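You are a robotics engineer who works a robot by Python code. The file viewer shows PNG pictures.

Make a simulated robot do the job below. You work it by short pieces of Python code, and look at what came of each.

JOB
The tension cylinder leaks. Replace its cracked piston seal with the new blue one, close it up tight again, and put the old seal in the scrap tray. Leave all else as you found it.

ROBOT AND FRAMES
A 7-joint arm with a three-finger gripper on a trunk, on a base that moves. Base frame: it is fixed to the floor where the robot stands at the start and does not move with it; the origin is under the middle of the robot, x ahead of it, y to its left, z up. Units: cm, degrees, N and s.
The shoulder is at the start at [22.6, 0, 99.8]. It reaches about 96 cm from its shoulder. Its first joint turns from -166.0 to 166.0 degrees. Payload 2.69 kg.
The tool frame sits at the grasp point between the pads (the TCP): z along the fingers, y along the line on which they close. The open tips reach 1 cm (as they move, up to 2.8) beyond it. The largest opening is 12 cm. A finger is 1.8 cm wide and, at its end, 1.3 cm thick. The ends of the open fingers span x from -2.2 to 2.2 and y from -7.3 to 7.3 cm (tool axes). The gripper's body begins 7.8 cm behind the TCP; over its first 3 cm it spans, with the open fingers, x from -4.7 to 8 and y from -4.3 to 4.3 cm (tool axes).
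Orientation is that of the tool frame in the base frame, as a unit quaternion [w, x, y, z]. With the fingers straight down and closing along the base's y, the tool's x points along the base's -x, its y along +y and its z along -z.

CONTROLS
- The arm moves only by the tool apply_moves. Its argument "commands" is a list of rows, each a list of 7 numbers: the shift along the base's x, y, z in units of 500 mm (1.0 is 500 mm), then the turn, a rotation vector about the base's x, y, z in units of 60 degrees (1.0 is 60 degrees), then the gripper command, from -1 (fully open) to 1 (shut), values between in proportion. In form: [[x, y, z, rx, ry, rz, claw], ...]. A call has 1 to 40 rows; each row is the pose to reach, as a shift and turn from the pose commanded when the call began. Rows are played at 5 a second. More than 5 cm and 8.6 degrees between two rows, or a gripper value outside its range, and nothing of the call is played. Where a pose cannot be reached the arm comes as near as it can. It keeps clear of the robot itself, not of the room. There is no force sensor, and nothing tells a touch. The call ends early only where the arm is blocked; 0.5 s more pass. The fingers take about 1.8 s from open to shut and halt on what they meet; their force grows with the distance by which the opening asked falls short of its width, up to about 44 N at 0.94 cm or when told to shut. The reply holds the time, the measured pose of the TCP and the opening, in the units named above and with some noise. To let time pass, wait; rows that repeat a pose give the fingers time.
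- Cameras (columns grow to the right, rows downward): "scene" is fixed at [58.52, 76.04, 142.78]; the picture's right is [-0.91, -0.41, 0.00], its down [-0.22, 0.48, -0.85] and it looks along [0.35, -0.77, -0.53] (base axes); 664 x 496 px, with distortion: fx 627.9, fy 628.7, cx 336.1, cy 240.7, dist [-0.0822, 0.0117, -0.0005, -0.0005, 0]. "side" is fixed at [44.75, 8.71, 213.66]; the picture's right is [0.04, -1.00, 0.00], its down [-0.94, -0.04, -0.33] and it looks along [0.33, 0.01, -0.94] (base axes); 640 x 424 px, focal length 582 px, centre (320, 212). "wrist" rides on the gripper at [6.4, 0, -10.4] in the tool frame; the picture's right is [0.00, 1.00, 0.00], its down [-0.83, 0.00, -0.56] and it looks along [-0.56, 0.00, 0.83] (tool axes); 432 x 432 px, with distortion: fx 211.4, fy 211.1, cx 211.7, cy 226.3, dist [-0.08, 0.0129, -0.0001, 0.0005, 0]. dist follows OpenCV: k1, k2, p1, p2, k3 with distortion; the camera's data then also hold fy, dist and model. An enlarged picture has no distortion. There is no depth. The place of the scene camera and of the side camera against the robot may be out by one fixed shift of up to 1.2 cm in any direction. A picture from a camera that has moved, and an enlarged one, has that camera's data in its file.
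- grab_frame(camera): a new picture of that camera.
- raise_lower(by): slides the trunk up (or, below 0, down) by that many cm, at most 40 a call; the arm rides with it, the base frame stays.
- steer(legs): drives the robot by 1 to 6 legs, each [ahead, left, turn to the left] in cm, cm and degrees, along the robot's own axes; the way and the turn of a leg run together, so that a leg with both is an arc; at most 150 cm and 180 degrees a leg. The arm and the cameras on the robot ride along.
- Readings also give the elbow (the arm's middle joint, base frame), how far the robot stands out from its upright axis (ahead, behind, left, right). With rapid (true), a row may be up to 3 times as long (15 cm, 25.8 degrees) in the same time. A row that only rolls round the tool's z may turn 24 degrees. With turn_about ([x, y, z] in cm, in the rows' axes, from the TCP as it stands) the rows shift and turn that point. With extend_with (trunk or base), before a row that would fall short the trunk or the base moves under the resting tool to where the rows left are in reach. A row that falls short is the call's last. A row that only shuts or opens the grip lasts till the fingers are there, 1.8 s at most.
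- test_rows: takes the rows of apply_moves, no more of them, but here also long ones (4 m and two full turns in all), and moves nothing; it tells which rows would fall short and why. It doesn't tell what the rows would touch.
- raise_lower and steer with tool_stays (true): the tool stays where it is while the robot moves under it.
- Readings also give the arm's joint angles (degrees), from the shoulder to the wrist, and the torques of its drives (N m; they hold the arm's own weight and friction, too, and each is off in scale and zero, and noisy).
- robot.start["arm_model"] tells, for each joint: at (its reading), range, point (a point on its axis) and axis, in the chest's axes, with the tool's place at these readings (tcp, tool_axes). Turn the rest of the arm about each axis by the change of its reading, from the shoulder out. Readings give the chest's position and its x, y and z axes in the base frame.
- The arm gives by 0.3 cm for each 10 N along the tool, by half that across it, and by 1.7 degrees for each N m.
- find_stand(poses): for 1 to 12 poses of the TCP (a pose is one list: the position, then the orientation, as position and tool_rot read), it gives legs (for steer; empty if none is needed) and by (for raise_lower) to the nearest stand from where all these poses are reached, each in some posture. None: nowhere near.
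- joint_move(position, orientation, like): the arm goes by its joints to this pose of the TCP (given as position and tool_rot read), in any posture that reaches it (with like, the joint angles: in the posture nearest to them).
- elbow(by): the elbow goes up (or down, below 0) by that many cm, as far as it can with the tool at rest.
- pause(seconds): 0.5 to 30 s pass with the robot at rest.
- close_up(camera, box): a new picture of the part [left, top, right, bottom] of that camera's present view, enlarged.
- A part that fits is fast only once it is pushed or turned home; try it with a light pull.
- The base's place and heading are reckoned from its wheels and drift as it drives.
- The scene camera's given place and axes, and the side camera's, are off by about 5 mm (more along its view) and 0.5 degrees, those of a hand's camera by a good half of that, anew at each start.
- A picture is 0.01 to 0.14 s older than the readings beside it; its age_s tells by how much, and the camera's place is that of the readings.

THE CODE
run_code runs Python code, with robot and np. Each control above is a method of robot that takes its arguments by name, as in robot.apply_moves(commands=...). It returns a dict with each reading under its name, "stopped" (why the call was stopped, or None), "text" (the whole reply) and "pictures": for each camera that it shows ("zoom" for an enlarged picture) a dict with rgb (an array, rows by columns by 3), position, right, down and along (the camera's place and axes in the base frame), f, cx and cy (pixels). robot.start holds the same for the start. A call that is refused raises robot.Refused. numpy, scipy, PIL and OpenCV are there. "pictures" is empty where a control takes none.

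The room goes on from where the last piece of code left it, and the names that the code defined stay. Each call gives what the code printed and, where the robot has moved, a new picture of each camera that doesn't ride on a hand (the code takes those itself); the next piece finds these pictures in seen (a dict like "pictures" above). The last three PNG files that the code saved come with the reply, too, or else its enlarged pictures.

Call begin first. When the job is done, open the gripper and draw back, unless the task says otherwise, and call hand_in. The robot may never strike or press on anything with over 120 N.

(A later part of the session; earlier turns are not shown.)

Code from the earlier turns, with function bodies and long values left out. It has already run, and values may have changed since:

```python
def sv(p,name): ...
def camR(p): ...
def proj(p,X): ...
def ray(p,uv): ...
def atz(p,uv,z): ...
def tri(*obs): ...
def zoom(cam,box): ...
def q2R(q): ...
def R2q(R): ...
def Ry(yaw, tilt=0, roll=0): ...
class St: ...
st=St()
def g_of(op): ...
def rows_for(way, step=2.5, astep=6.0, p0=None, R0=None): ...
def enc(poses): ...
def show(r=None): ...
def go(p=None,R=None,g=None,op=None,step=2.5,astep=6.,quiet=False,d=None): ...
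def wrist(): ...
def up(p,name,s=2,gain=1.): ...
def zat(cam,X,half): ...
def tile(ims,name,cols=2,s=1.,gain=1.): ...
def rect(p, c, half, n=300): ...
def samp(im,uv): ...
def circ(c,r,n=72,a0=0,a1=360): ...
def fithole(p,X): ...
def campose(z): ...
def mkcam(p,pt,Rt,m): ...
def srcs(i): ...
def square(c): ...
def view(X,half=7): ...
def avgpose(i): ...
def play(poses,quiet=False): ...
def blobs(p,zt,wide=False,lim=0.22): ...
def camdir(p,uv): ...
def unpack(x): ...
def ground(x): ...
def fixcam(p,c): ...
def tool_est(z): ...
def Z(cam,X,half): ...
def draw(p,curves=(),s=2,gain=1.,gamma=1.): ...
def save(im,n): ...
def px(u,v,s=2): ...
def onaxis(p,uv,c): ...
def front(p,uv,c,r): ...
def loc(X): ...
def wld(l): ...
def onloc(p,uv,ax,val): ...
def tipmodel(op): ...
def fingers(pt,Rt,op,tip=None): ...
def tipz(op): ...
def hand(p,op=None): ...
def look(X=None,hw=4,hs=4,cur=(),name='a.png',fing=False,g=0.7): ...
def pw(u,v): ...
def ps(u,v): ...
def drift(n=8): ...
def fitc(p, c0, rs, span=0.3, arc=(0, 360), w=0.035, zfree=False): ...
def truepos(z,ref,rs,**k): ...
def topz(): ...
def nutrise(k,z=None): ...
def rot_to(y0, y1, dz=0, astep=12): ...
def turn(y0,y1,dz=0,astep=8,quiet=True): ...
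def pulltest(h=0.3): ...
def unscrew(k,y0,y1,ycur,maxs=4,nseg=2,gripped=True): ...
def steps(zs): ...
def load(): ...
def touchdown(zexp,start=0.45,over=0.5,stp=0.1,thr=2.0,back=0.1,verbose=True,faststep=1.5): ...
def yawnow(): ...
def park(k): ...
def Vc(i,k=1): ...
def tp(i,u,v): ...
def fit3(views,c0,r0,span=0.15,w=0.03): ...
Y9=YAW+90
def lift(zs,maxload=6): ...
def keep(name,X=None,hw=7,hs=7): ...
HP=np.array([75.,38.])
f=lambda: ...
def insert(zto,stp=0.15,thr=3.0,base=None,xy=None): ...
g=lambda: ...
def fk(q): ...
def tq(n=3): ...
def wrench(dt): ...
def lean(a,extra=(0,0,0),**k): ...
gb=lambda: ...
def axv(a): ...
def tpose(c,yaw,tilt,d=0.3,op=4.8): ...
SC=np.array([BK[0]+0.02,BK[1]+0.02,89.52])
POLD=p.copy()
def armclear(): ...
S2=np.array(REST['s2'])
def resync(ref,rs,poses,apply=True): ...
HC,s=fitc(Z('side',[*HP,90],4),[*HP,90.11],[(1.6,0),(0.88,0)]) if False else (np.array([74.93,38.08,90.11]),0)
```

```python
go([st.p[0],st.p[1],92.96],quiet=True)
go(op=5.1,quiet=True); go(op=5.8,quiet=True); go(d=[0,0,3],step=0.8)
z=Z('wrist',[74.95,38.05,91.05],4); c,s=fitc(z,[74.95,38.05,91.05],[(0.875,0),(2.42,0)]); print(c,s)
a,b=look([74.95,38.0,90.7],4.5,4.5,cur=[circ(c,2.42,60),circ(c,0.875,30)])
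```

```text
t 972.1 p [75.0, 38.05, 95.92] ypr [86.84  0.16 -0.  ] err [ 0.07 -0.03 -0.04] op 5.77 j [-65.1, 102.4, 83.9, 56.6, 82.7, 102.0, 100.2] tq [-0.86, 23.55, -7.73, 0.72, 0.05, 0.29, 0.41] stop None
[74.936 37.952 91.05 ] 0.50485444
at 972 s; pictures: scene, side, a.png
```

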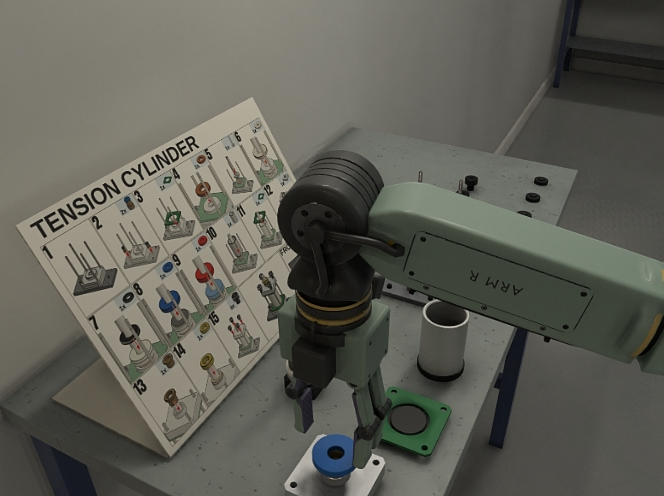

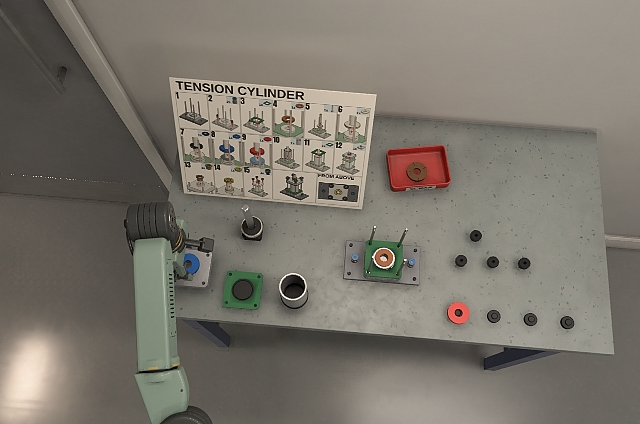

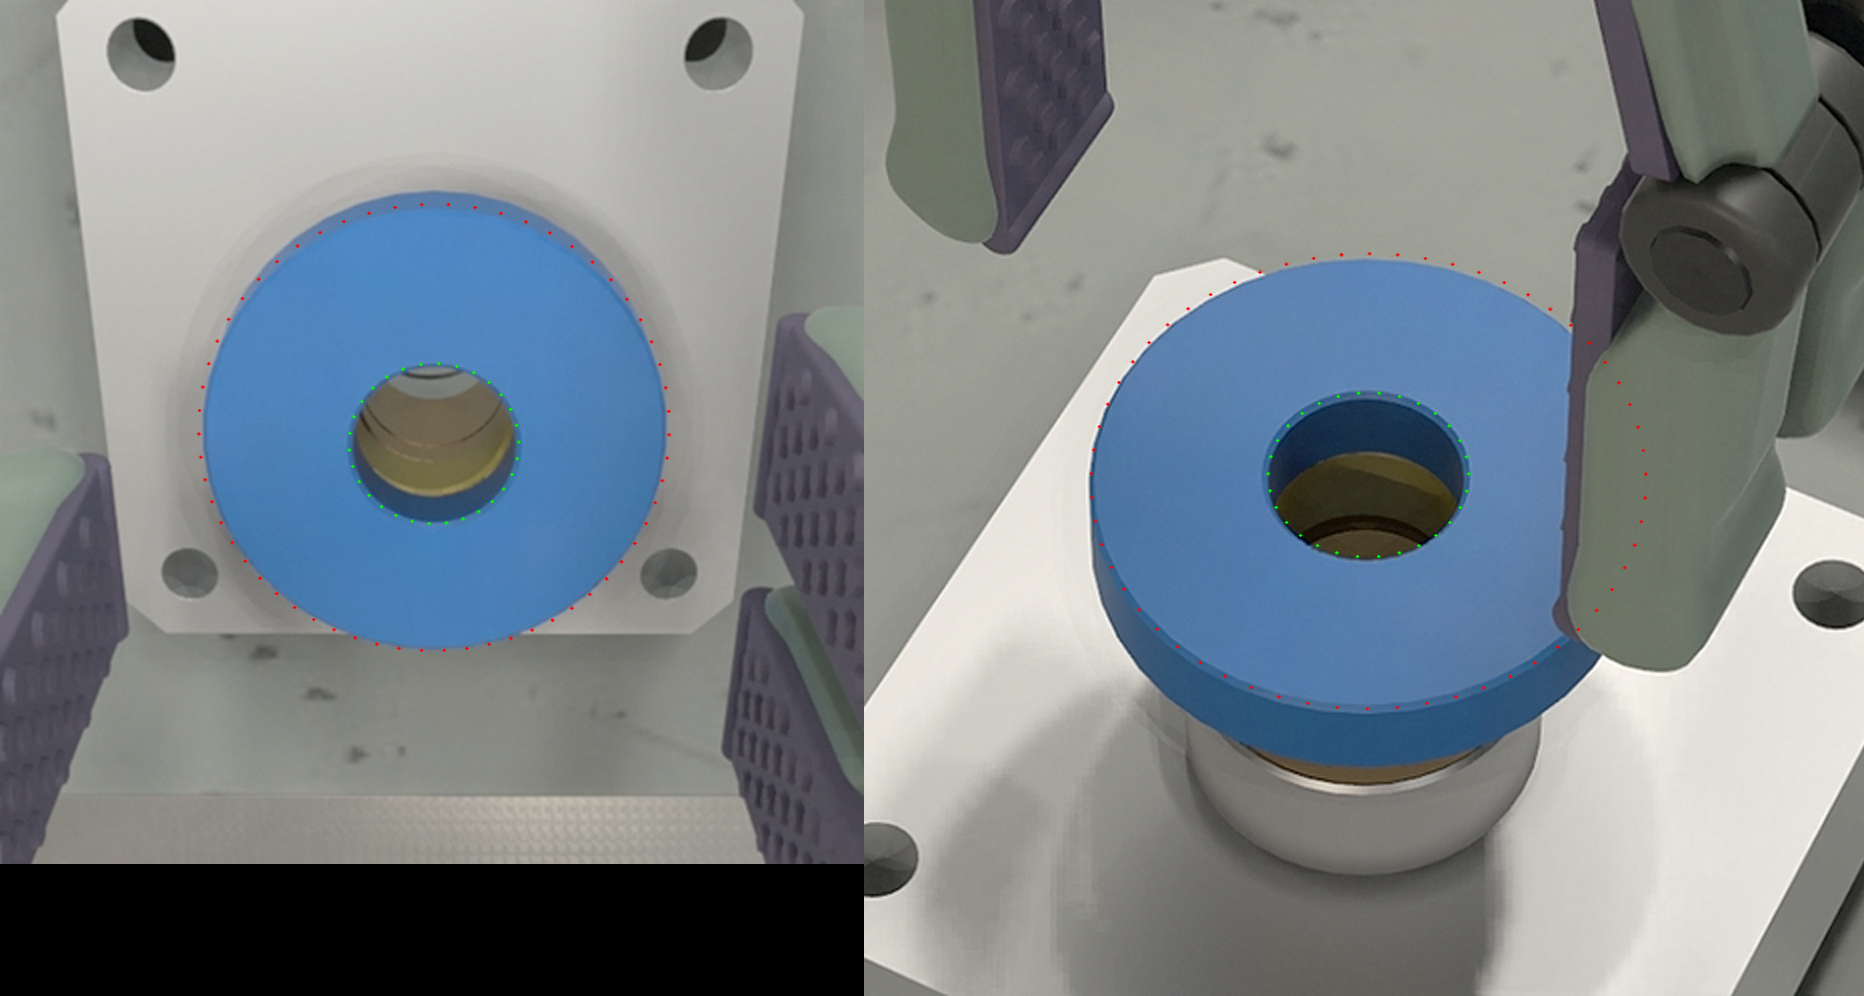

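```python
SB=np.array([74.94,37.97,90.6])
pB,RB=tpose(SB,175,-37); pS,RS=tpose(SC,175,-37); print(pB,pS,POLD)
wps=[(np.array([75,38,102.]),st.R,st.g),(np.array([74,38,102.]),Ry(175),st.g),(pB+[0,0,8],RB,st.g),(pB,RB,st.g),(pB+[0,0,13],RB,st.g),(pS+[0,0,14],RB,st.g),(pS,RB,st.g)]
```

```text
[73.474 38.098 92.553] [83.284 25.368 91.473] [83.284 25.368 91.473]
at 972 s; pictures: none, as the robot has not moved
```

```python
t=robot.test_rows(commands=enc(wps)); print(t['text'])
if 'short' not in t['text'] or 'No row' in t['text'] or 'no row' in t['text']:
    go([75,38,102],quiet=True); go([74,38,102],175,astep=8,quiet=True); go(pB+[0,0,8],RB); go(pB+[0,0,3.5],RB,step=1.5)
    a,b=look(SB+[0,0,1],5,5.5,cur=[circ(SB+[0,0,.4],2.42,60),circ(SB+[0,0,.4],0.875,30)])
```

```text
every row is in reach
t 977.9 p [73.44, 37.99, 100.62] ypr [174.84  36.86  -0.27] err [-0.03 -0.11  0.07] op 5.77 j [-91.2, 95.6, 72.3, 89.5, 81.3, 70.8, 4.9] tq [-0.67, 18.88, -10.0, -0.17, -0.12, -0.56, 0.43] stop None
t 978.8 p [73.42, 38.09, 96.07] ypr [175.02  36.87  -0.09] err [-0.05 -0.01  0.02] op 5.77 j [-92.4, 92.1, 75.6, 92.3, 84.4, 67.5, 4.7] tq [-0.95, 19.12, -10.14, 0.69, 0.04, -0.79, 0.38] stop None
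at 979 s; pictures: scene, side, a.png
```

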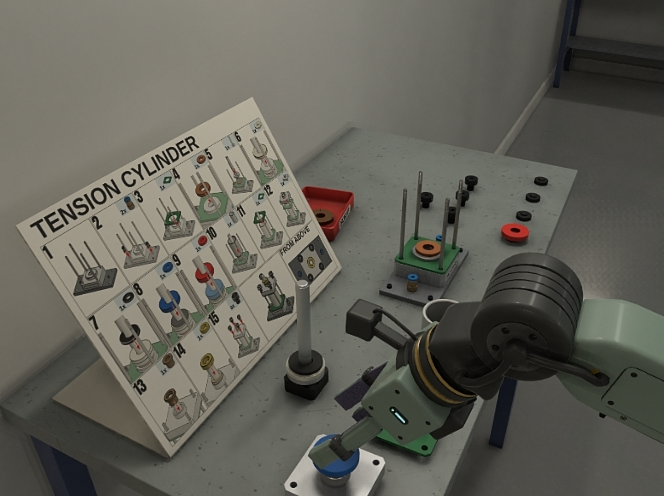

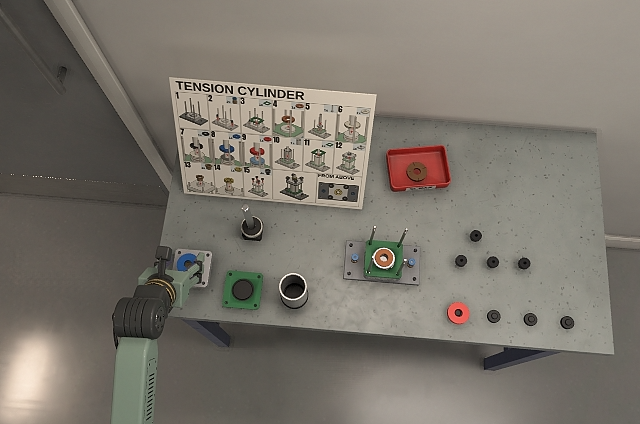

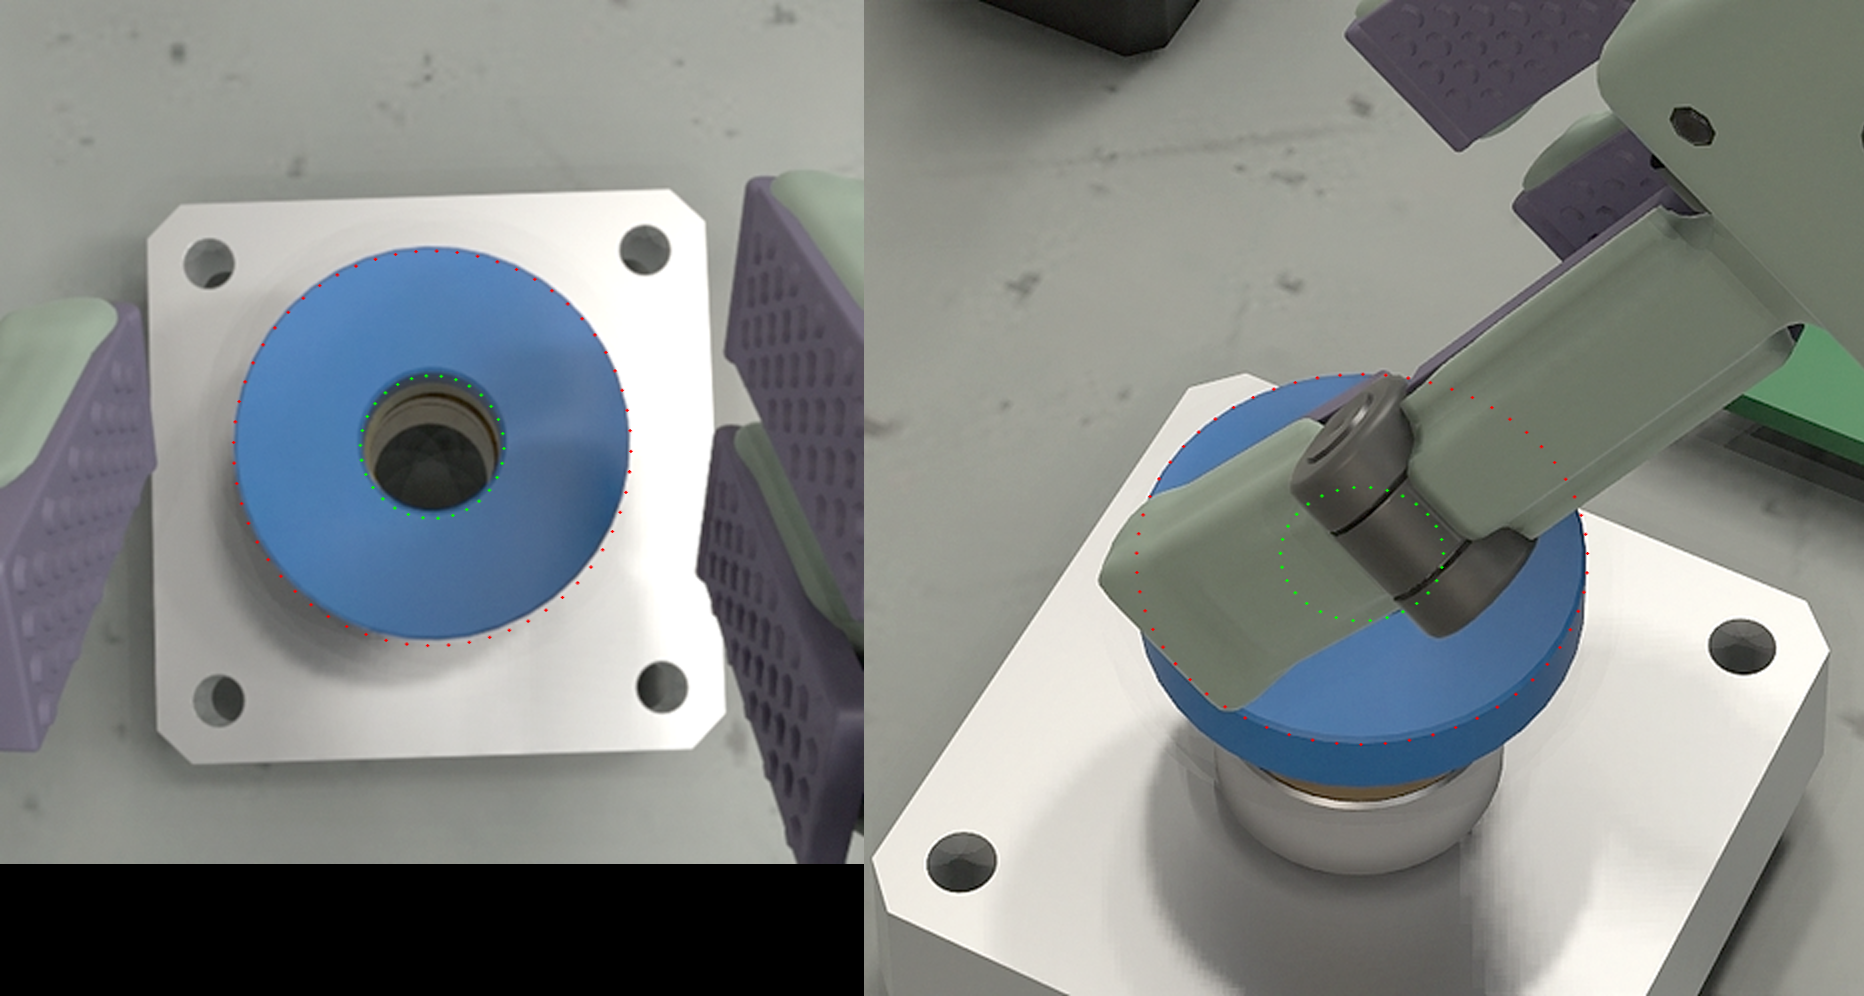

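```python
pB=pB+[0.03,0,0]
go(pB+[0,0,1],RB,step=1,quiet=True); l0=load(); go(pB,RB,step=0.5); print(l0,load())
go(op=5.1); 
a,b=look(SB,4.5,4.5,cur=[circ(SB+[0,0,.4],2.42,60),circ(SB+[0,0,.4],0.875,30)])
```

```text
t 980.5 p [73.6, 38.09, 92.41] ypr [175.02  36.76  -0.08] err [ 0.1  -0.01 -0.14] op 5.77 j [-93.0, 89.5, 78.3, 93.6, 87.0, 65.0, 4.7] tq [-1.34, 19.22, -10.6, 1.29, 0.01, -0.88, 0.42] stop None
29.23 29.82
t 981.1 p [73.59, 38.1, 92.43] ypr [174.97  36.75  -0.22] err [ 0.09  0.   -0.12] op 5.03 j [-93.0, 89.5, 78.3, 93.7, 87.0, 65.0, 4.7] tq [-0.53, 18.94, -10.95, 1.26, 0.01, -0.88, 0.36] stop None
at 981 s; pictures: scene, side, a.png
```

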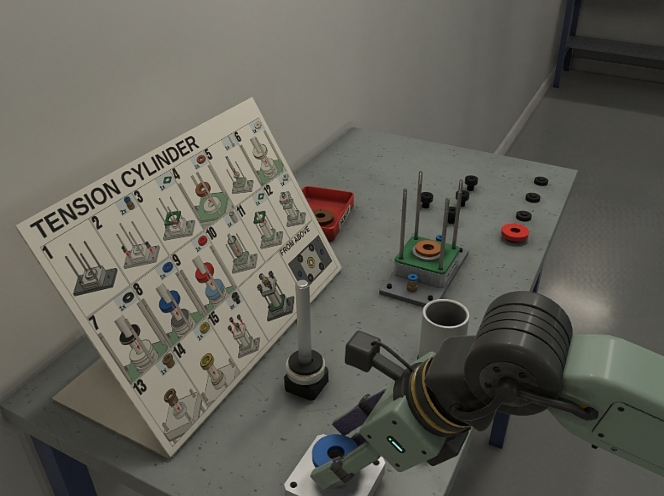

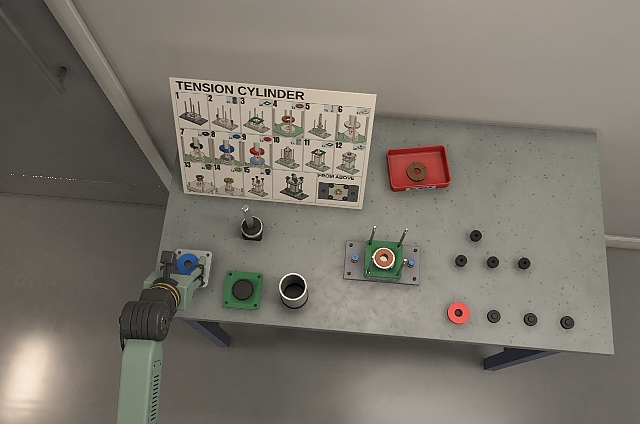

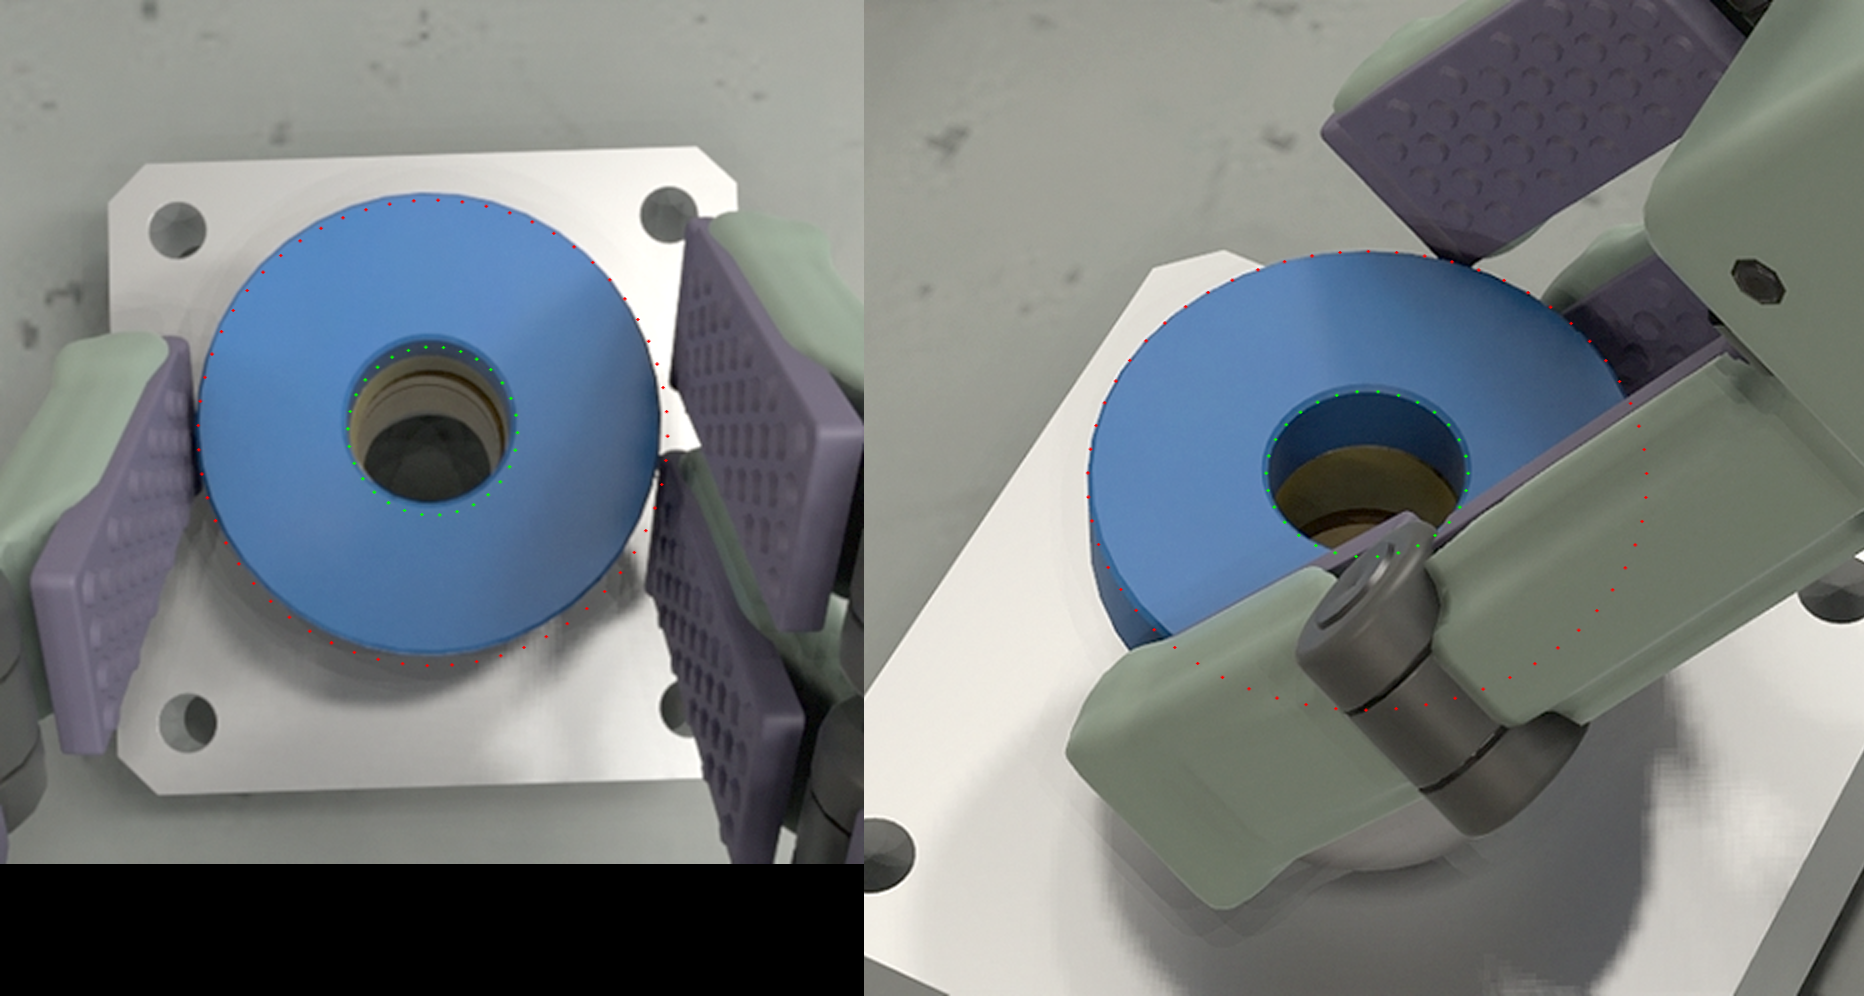

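```python
go(d=[0.04,0,-0.03],quiet=True); pB=st.p.copy()
go(op=4.25); go(d=[0,0,0.4],step=0.2,quiet=True); print(load()); go(d=[0,0,1.6],step=0.5)
X=SB+[0,0,2]
z=Z('wrist',X,4); c,s=fitc(z,X+[0,0,.4],[(0.9,0),(2.4,0)]); print(c,s,c-z['tcp'])
a,b=look(X,4.5,4.5,cur=[circ(c,2.4,60),circ(c,0.9,30)])
```

```text
t 982.2 p [73.69, 38.15, 92.51] ypr [175.02  36.76  -0.08] err [ 0.15  0.05 -0.01] op 4.78 j [-92.8, 89.5, 78.3, 93.4, 87.0, 65.0, 4.8] tq [-0.05, 18.59, -10.91, 1.15, -0.03, -0.77, 0.35] stop None
29.73
t 984.0 p [73.62, 38.16, 94.56] ypr [174.97  36.75  -0.22] err [0.08 0.06 0.04] op 4.78 j [-92.5, 91.1, 76.8, 92.7, 85.5, 66.4, 4.7] tq [-0.56, 19.44, -11.07, 0.48, -0.05, -0.73, 0.44] stop None
[74.97  37.932 93.   ] 0.5806166 [ 1.399 -0.164 -1.486]
at 984 s; pictures: scene, side, a.png
```

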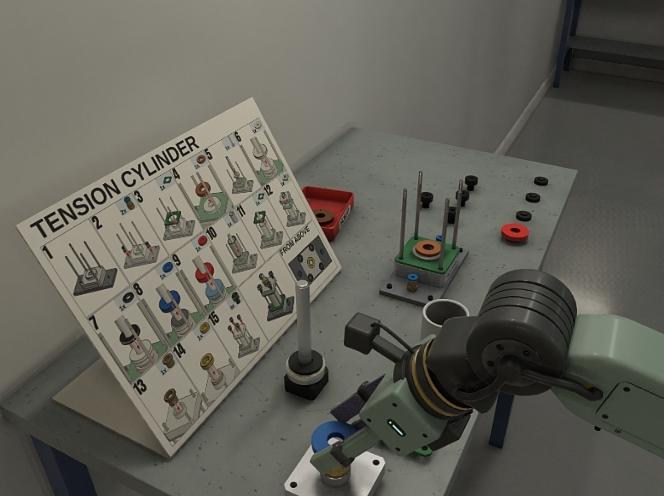

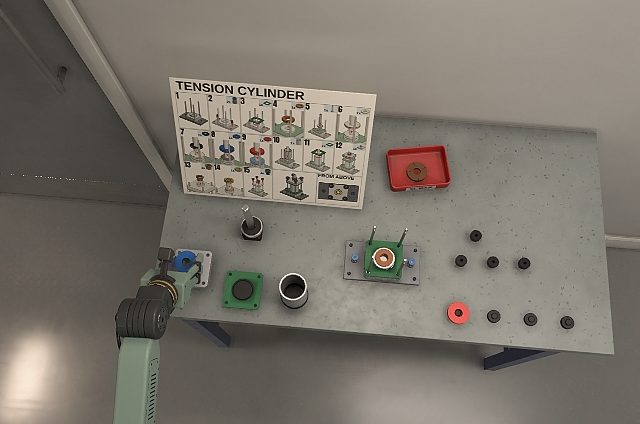

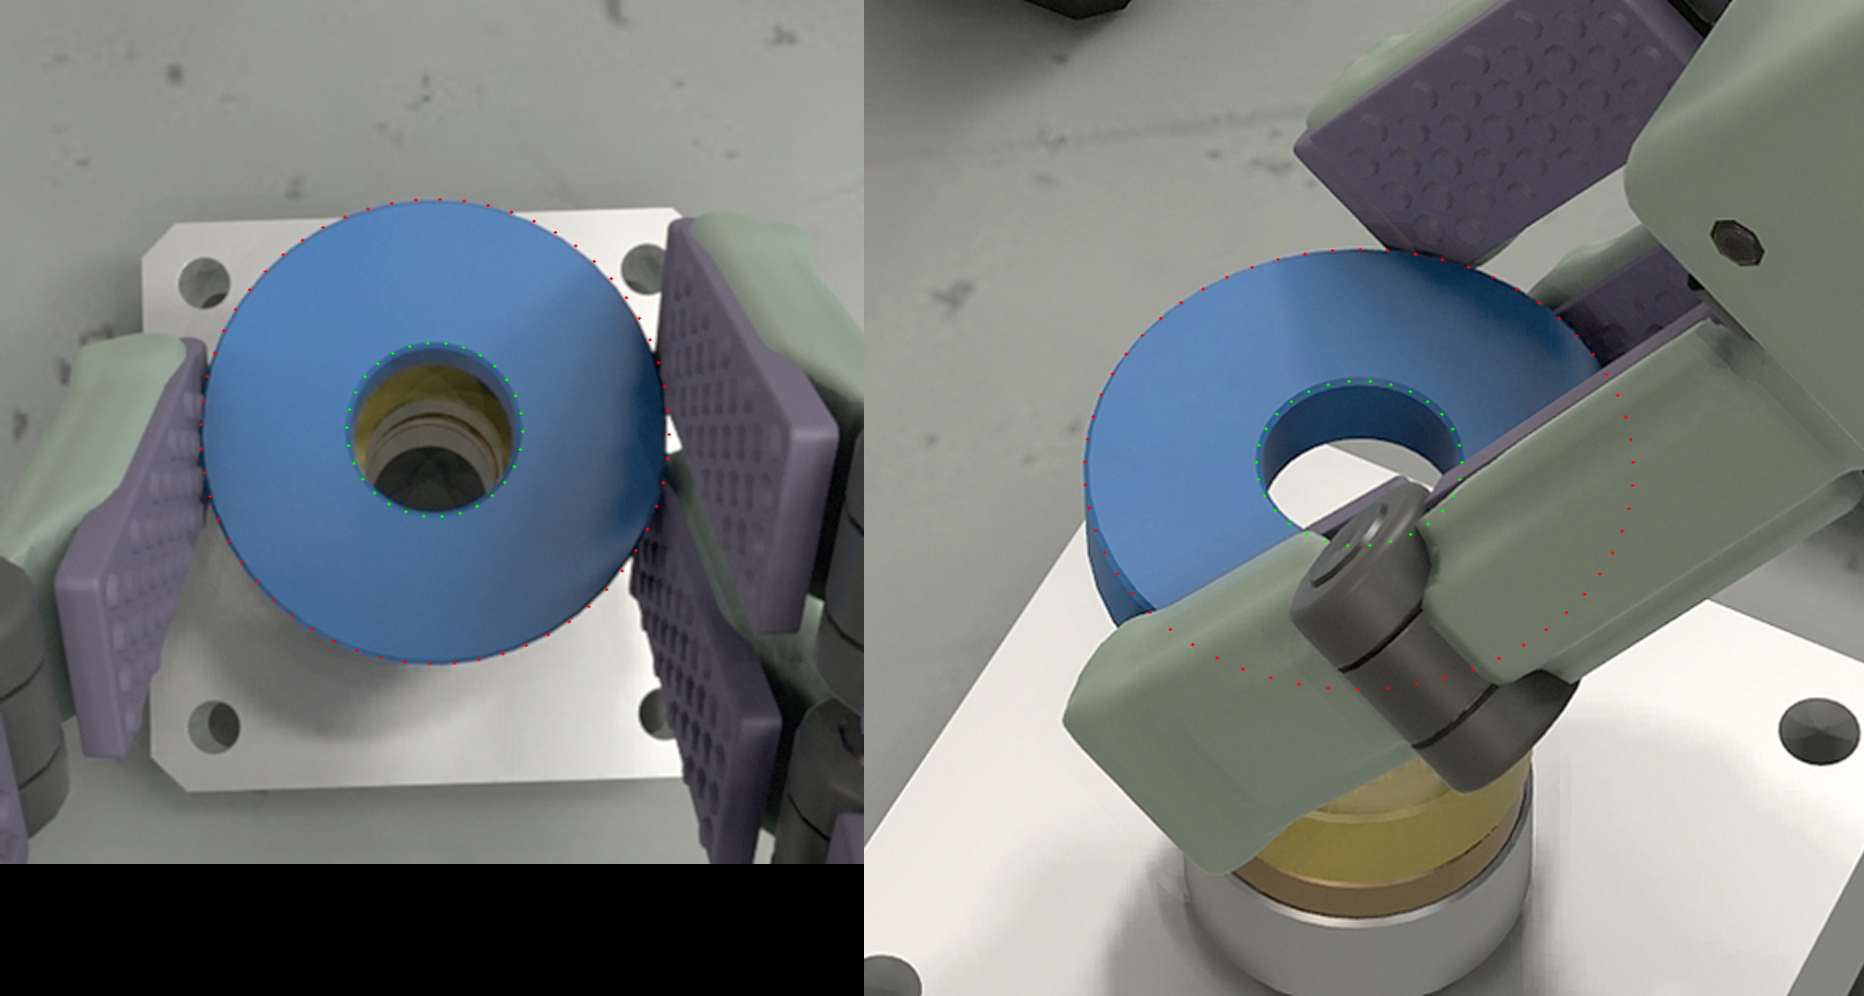

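```python
OFF=np.array([1.40,-0.16,-1.89])
go([st.p[0],st.p[1],106],step=1.5,quiet=True)
pS=SC-OFF
go([pS[0],pS[1],106],step=1.5,quiet=True); go([pS[0],pS[1],103.8],step=0.8)
X=st.p+OFF
RT_=np.array([84.75,25.24,100.8])
a,b=look(X-[0,0,0.5],3.5,4,cur=[circ(X+[0,0,.4],2.4,60),circ(X+[0,0,.4],0.9,30),circ(RT_,0.8,30)])
```

```text
t 989.9 p [83.36, 25.3, 103.71] ypr [175.02  36.76  -0.08] err [ 0.01 -0.1  -0.09] op 4.78 j [-74.8, 103.2, 75.5, 87.3, 84.2, 68.5, -11.4] tq [-0.57, 19.36, -10.13, -0.84, 0.12, -0.78, 0.41] stop None
at 990 s; pictures: scene, side, a.png
```

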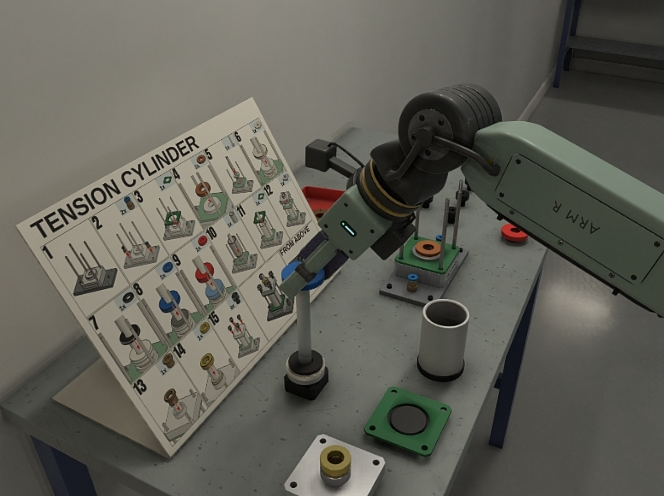

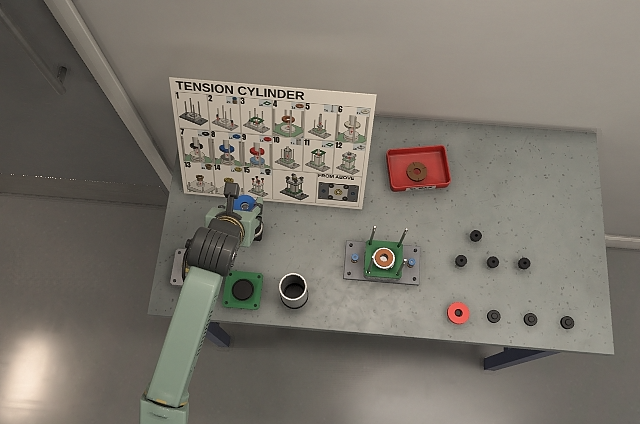

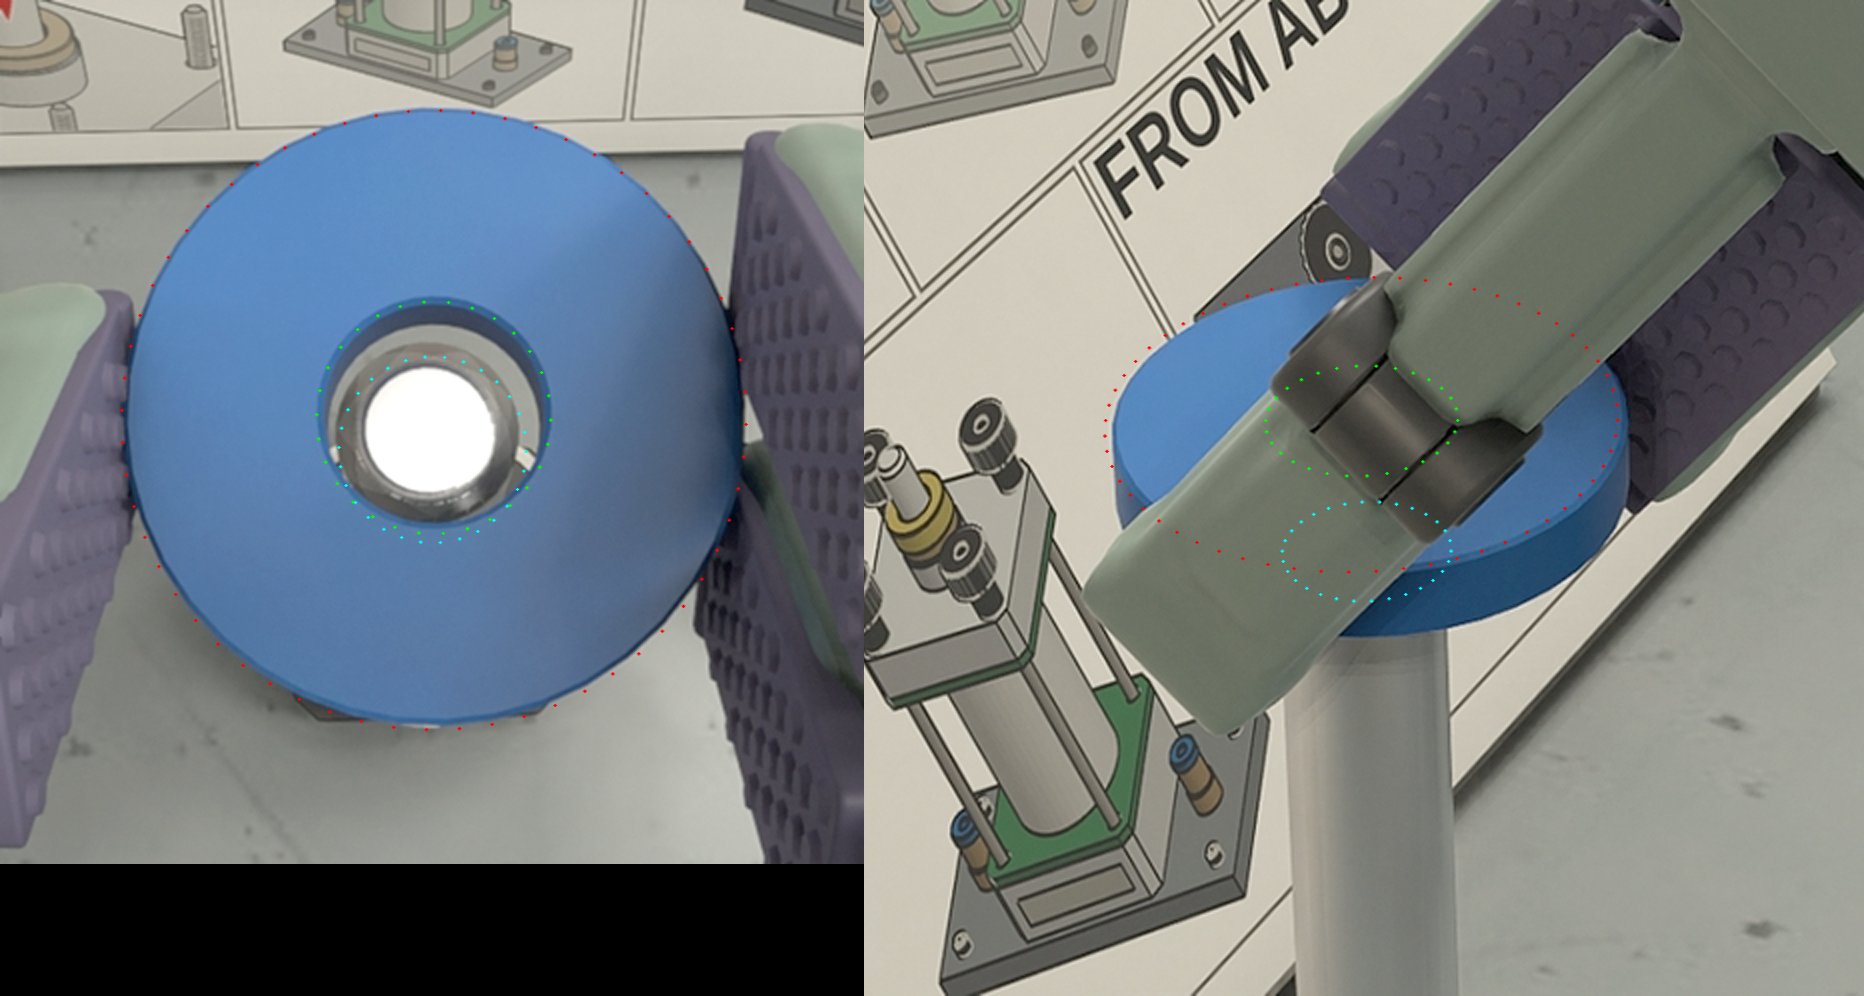

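```python
go(d=[0.11,0.02,0],quiet=True)
ok=insert(101.6,stp=0.2,thr=2.5)
X=st.p+OFF
a,b=look(X,3.5,4,cur=[circ(X+[0,0,.4],2.4,60),circ(X+[0,0,.4],0.9,30)])
drift(8)
```

```text
through 29.240000000000002 [(103.6, 29.0, -0.1), (103.4, 29.5, 0.08), (103.2, 29.2, 0.07), (103.0, 29.8, 0.09), (102.8, 28.6, 0.08), (102.6, 29.4, 0.04), (102.4, 29.7, -0.08), (102.2, 29.3, -0.02), (102.0, 29.4, 0.08), (101.8, 29.6, 0.08), (101.6, 29.5, 0.15)]
drift [0.12  0.019 0.053] [0.127 0.174 0.084]
at 996 s; pictures: scene, side, a.png
```

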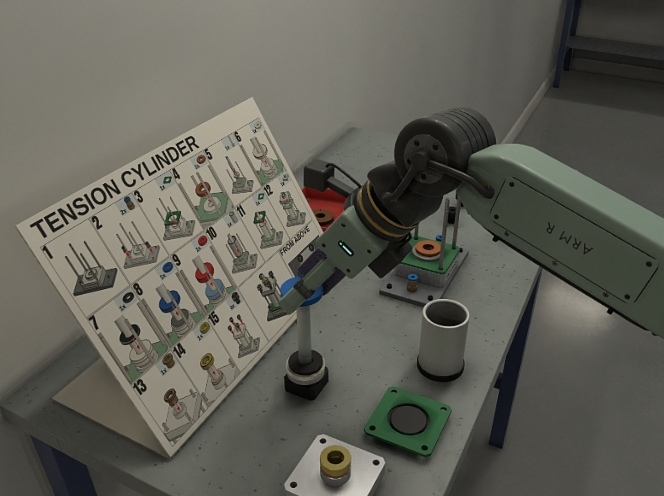

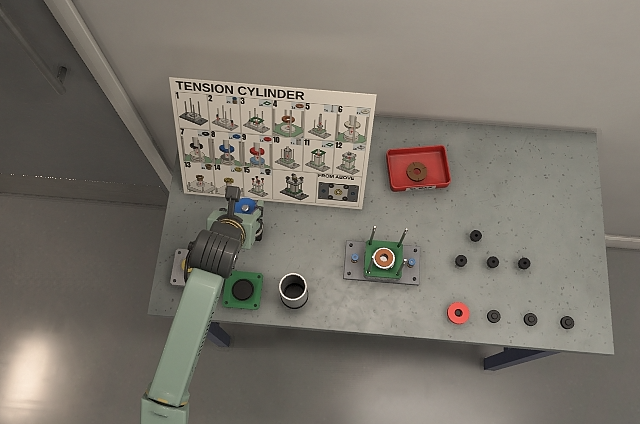

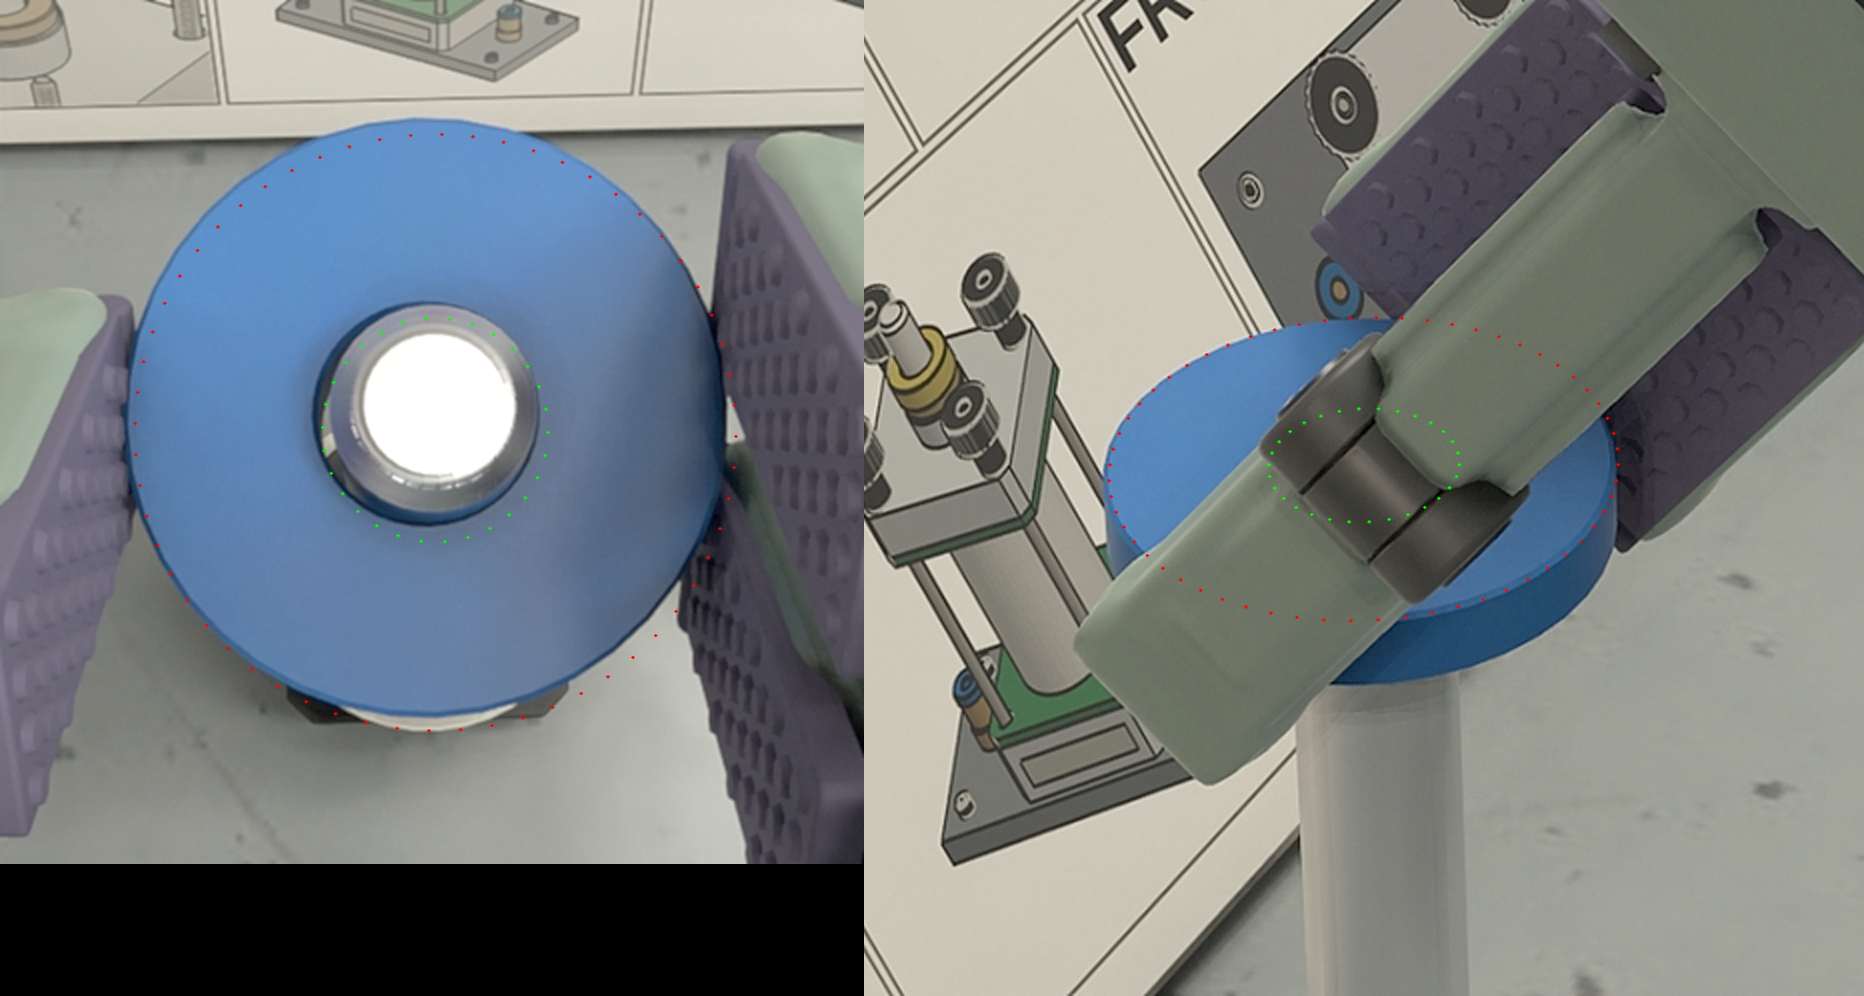

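```python
go(d=[-0.09,-0.06,0],quiet=True)
ok=insert(100.4,stp=0.4,thr=2.5); ok=ok and insert(92.3,stp=0.8,thr=3.0)
X=st.p+OFF
a,b=look(X,3.5,4)
drift(8)
```

```text
through 29.869999999999997 [(101.2, 29.9, 0.02), (100.8, 29.8, 0.04), (100.4, 29.9, 0.01)]
through 30.049999999999997 [(99.6, 29.6, -0.03), (98.8, 30.0, 0.08), (98.0, 30.1, 0.08), (97.2, 30.8, 0.06), (96.4, 29.8, 0.06), (95.6, 29.7, 0.09), (94.8, 29.9, -0.06), (94.0, 30.5, 0.12), (93.2, 29.4, 0.01), (92.4, 30.2, -0.05), (92.3, 30.2, -0.03)]
drift [ 0.    -0.002  0.025] [0.127 0.179 0.084]
at 1004 s; pictures: scene, side, a.png
```

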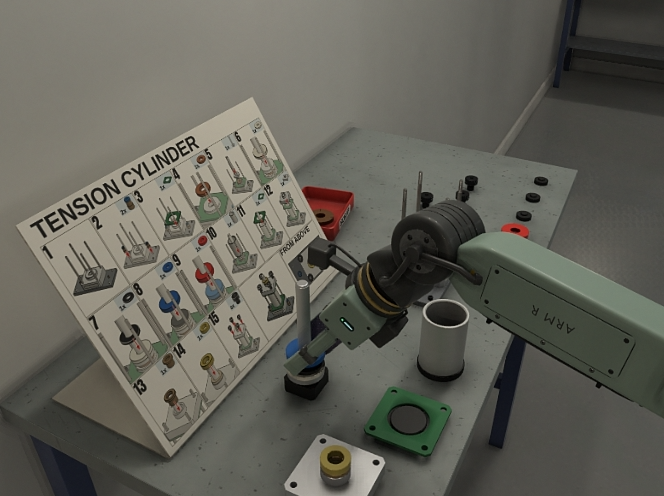

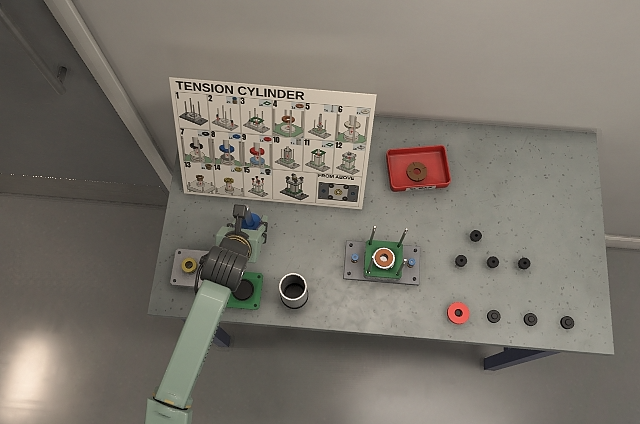

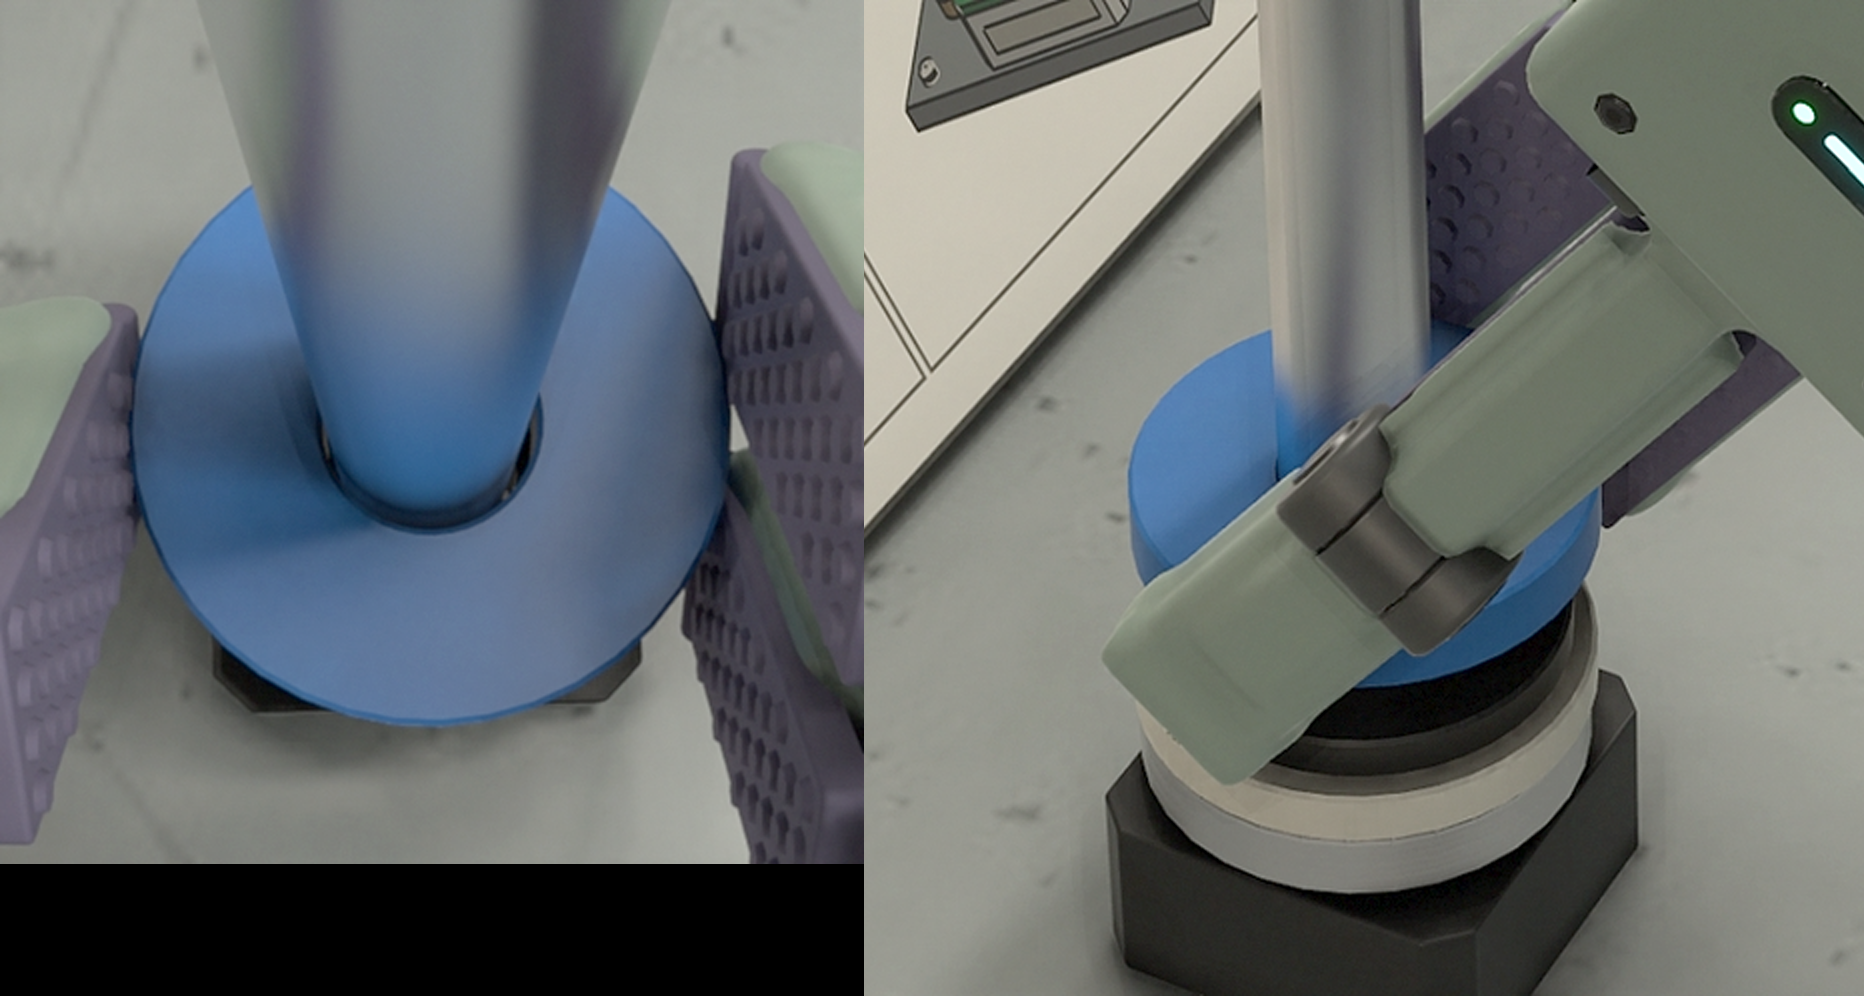

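```python
hit,z=touchdown(91.38,start=0.4,over=0.45,stp=0.08,thr=2.5,back=0.0)
a,b=look(SC,3.5,4,cur=[circ(SC+[0,0,.35],2.4,60)])
```

```text
touch True [(91.98, 29.2, 0.1), (91.88, 29.8, -0.04), (91.78, 29.2, 0.01), (91.7, 30.8, 0.09), (91.62, 29.1, -0.03), (91.54, 29.8, 0.06), (91.46, 30.5, 0.14), (91.38, 29.7, -0.09), (91.3, 29.6, 0.01), (91.22, 28.0, 0.09), (91.14, 26.1, 0.16)]
at 1009 s; pictures: scene, side, a.png
```

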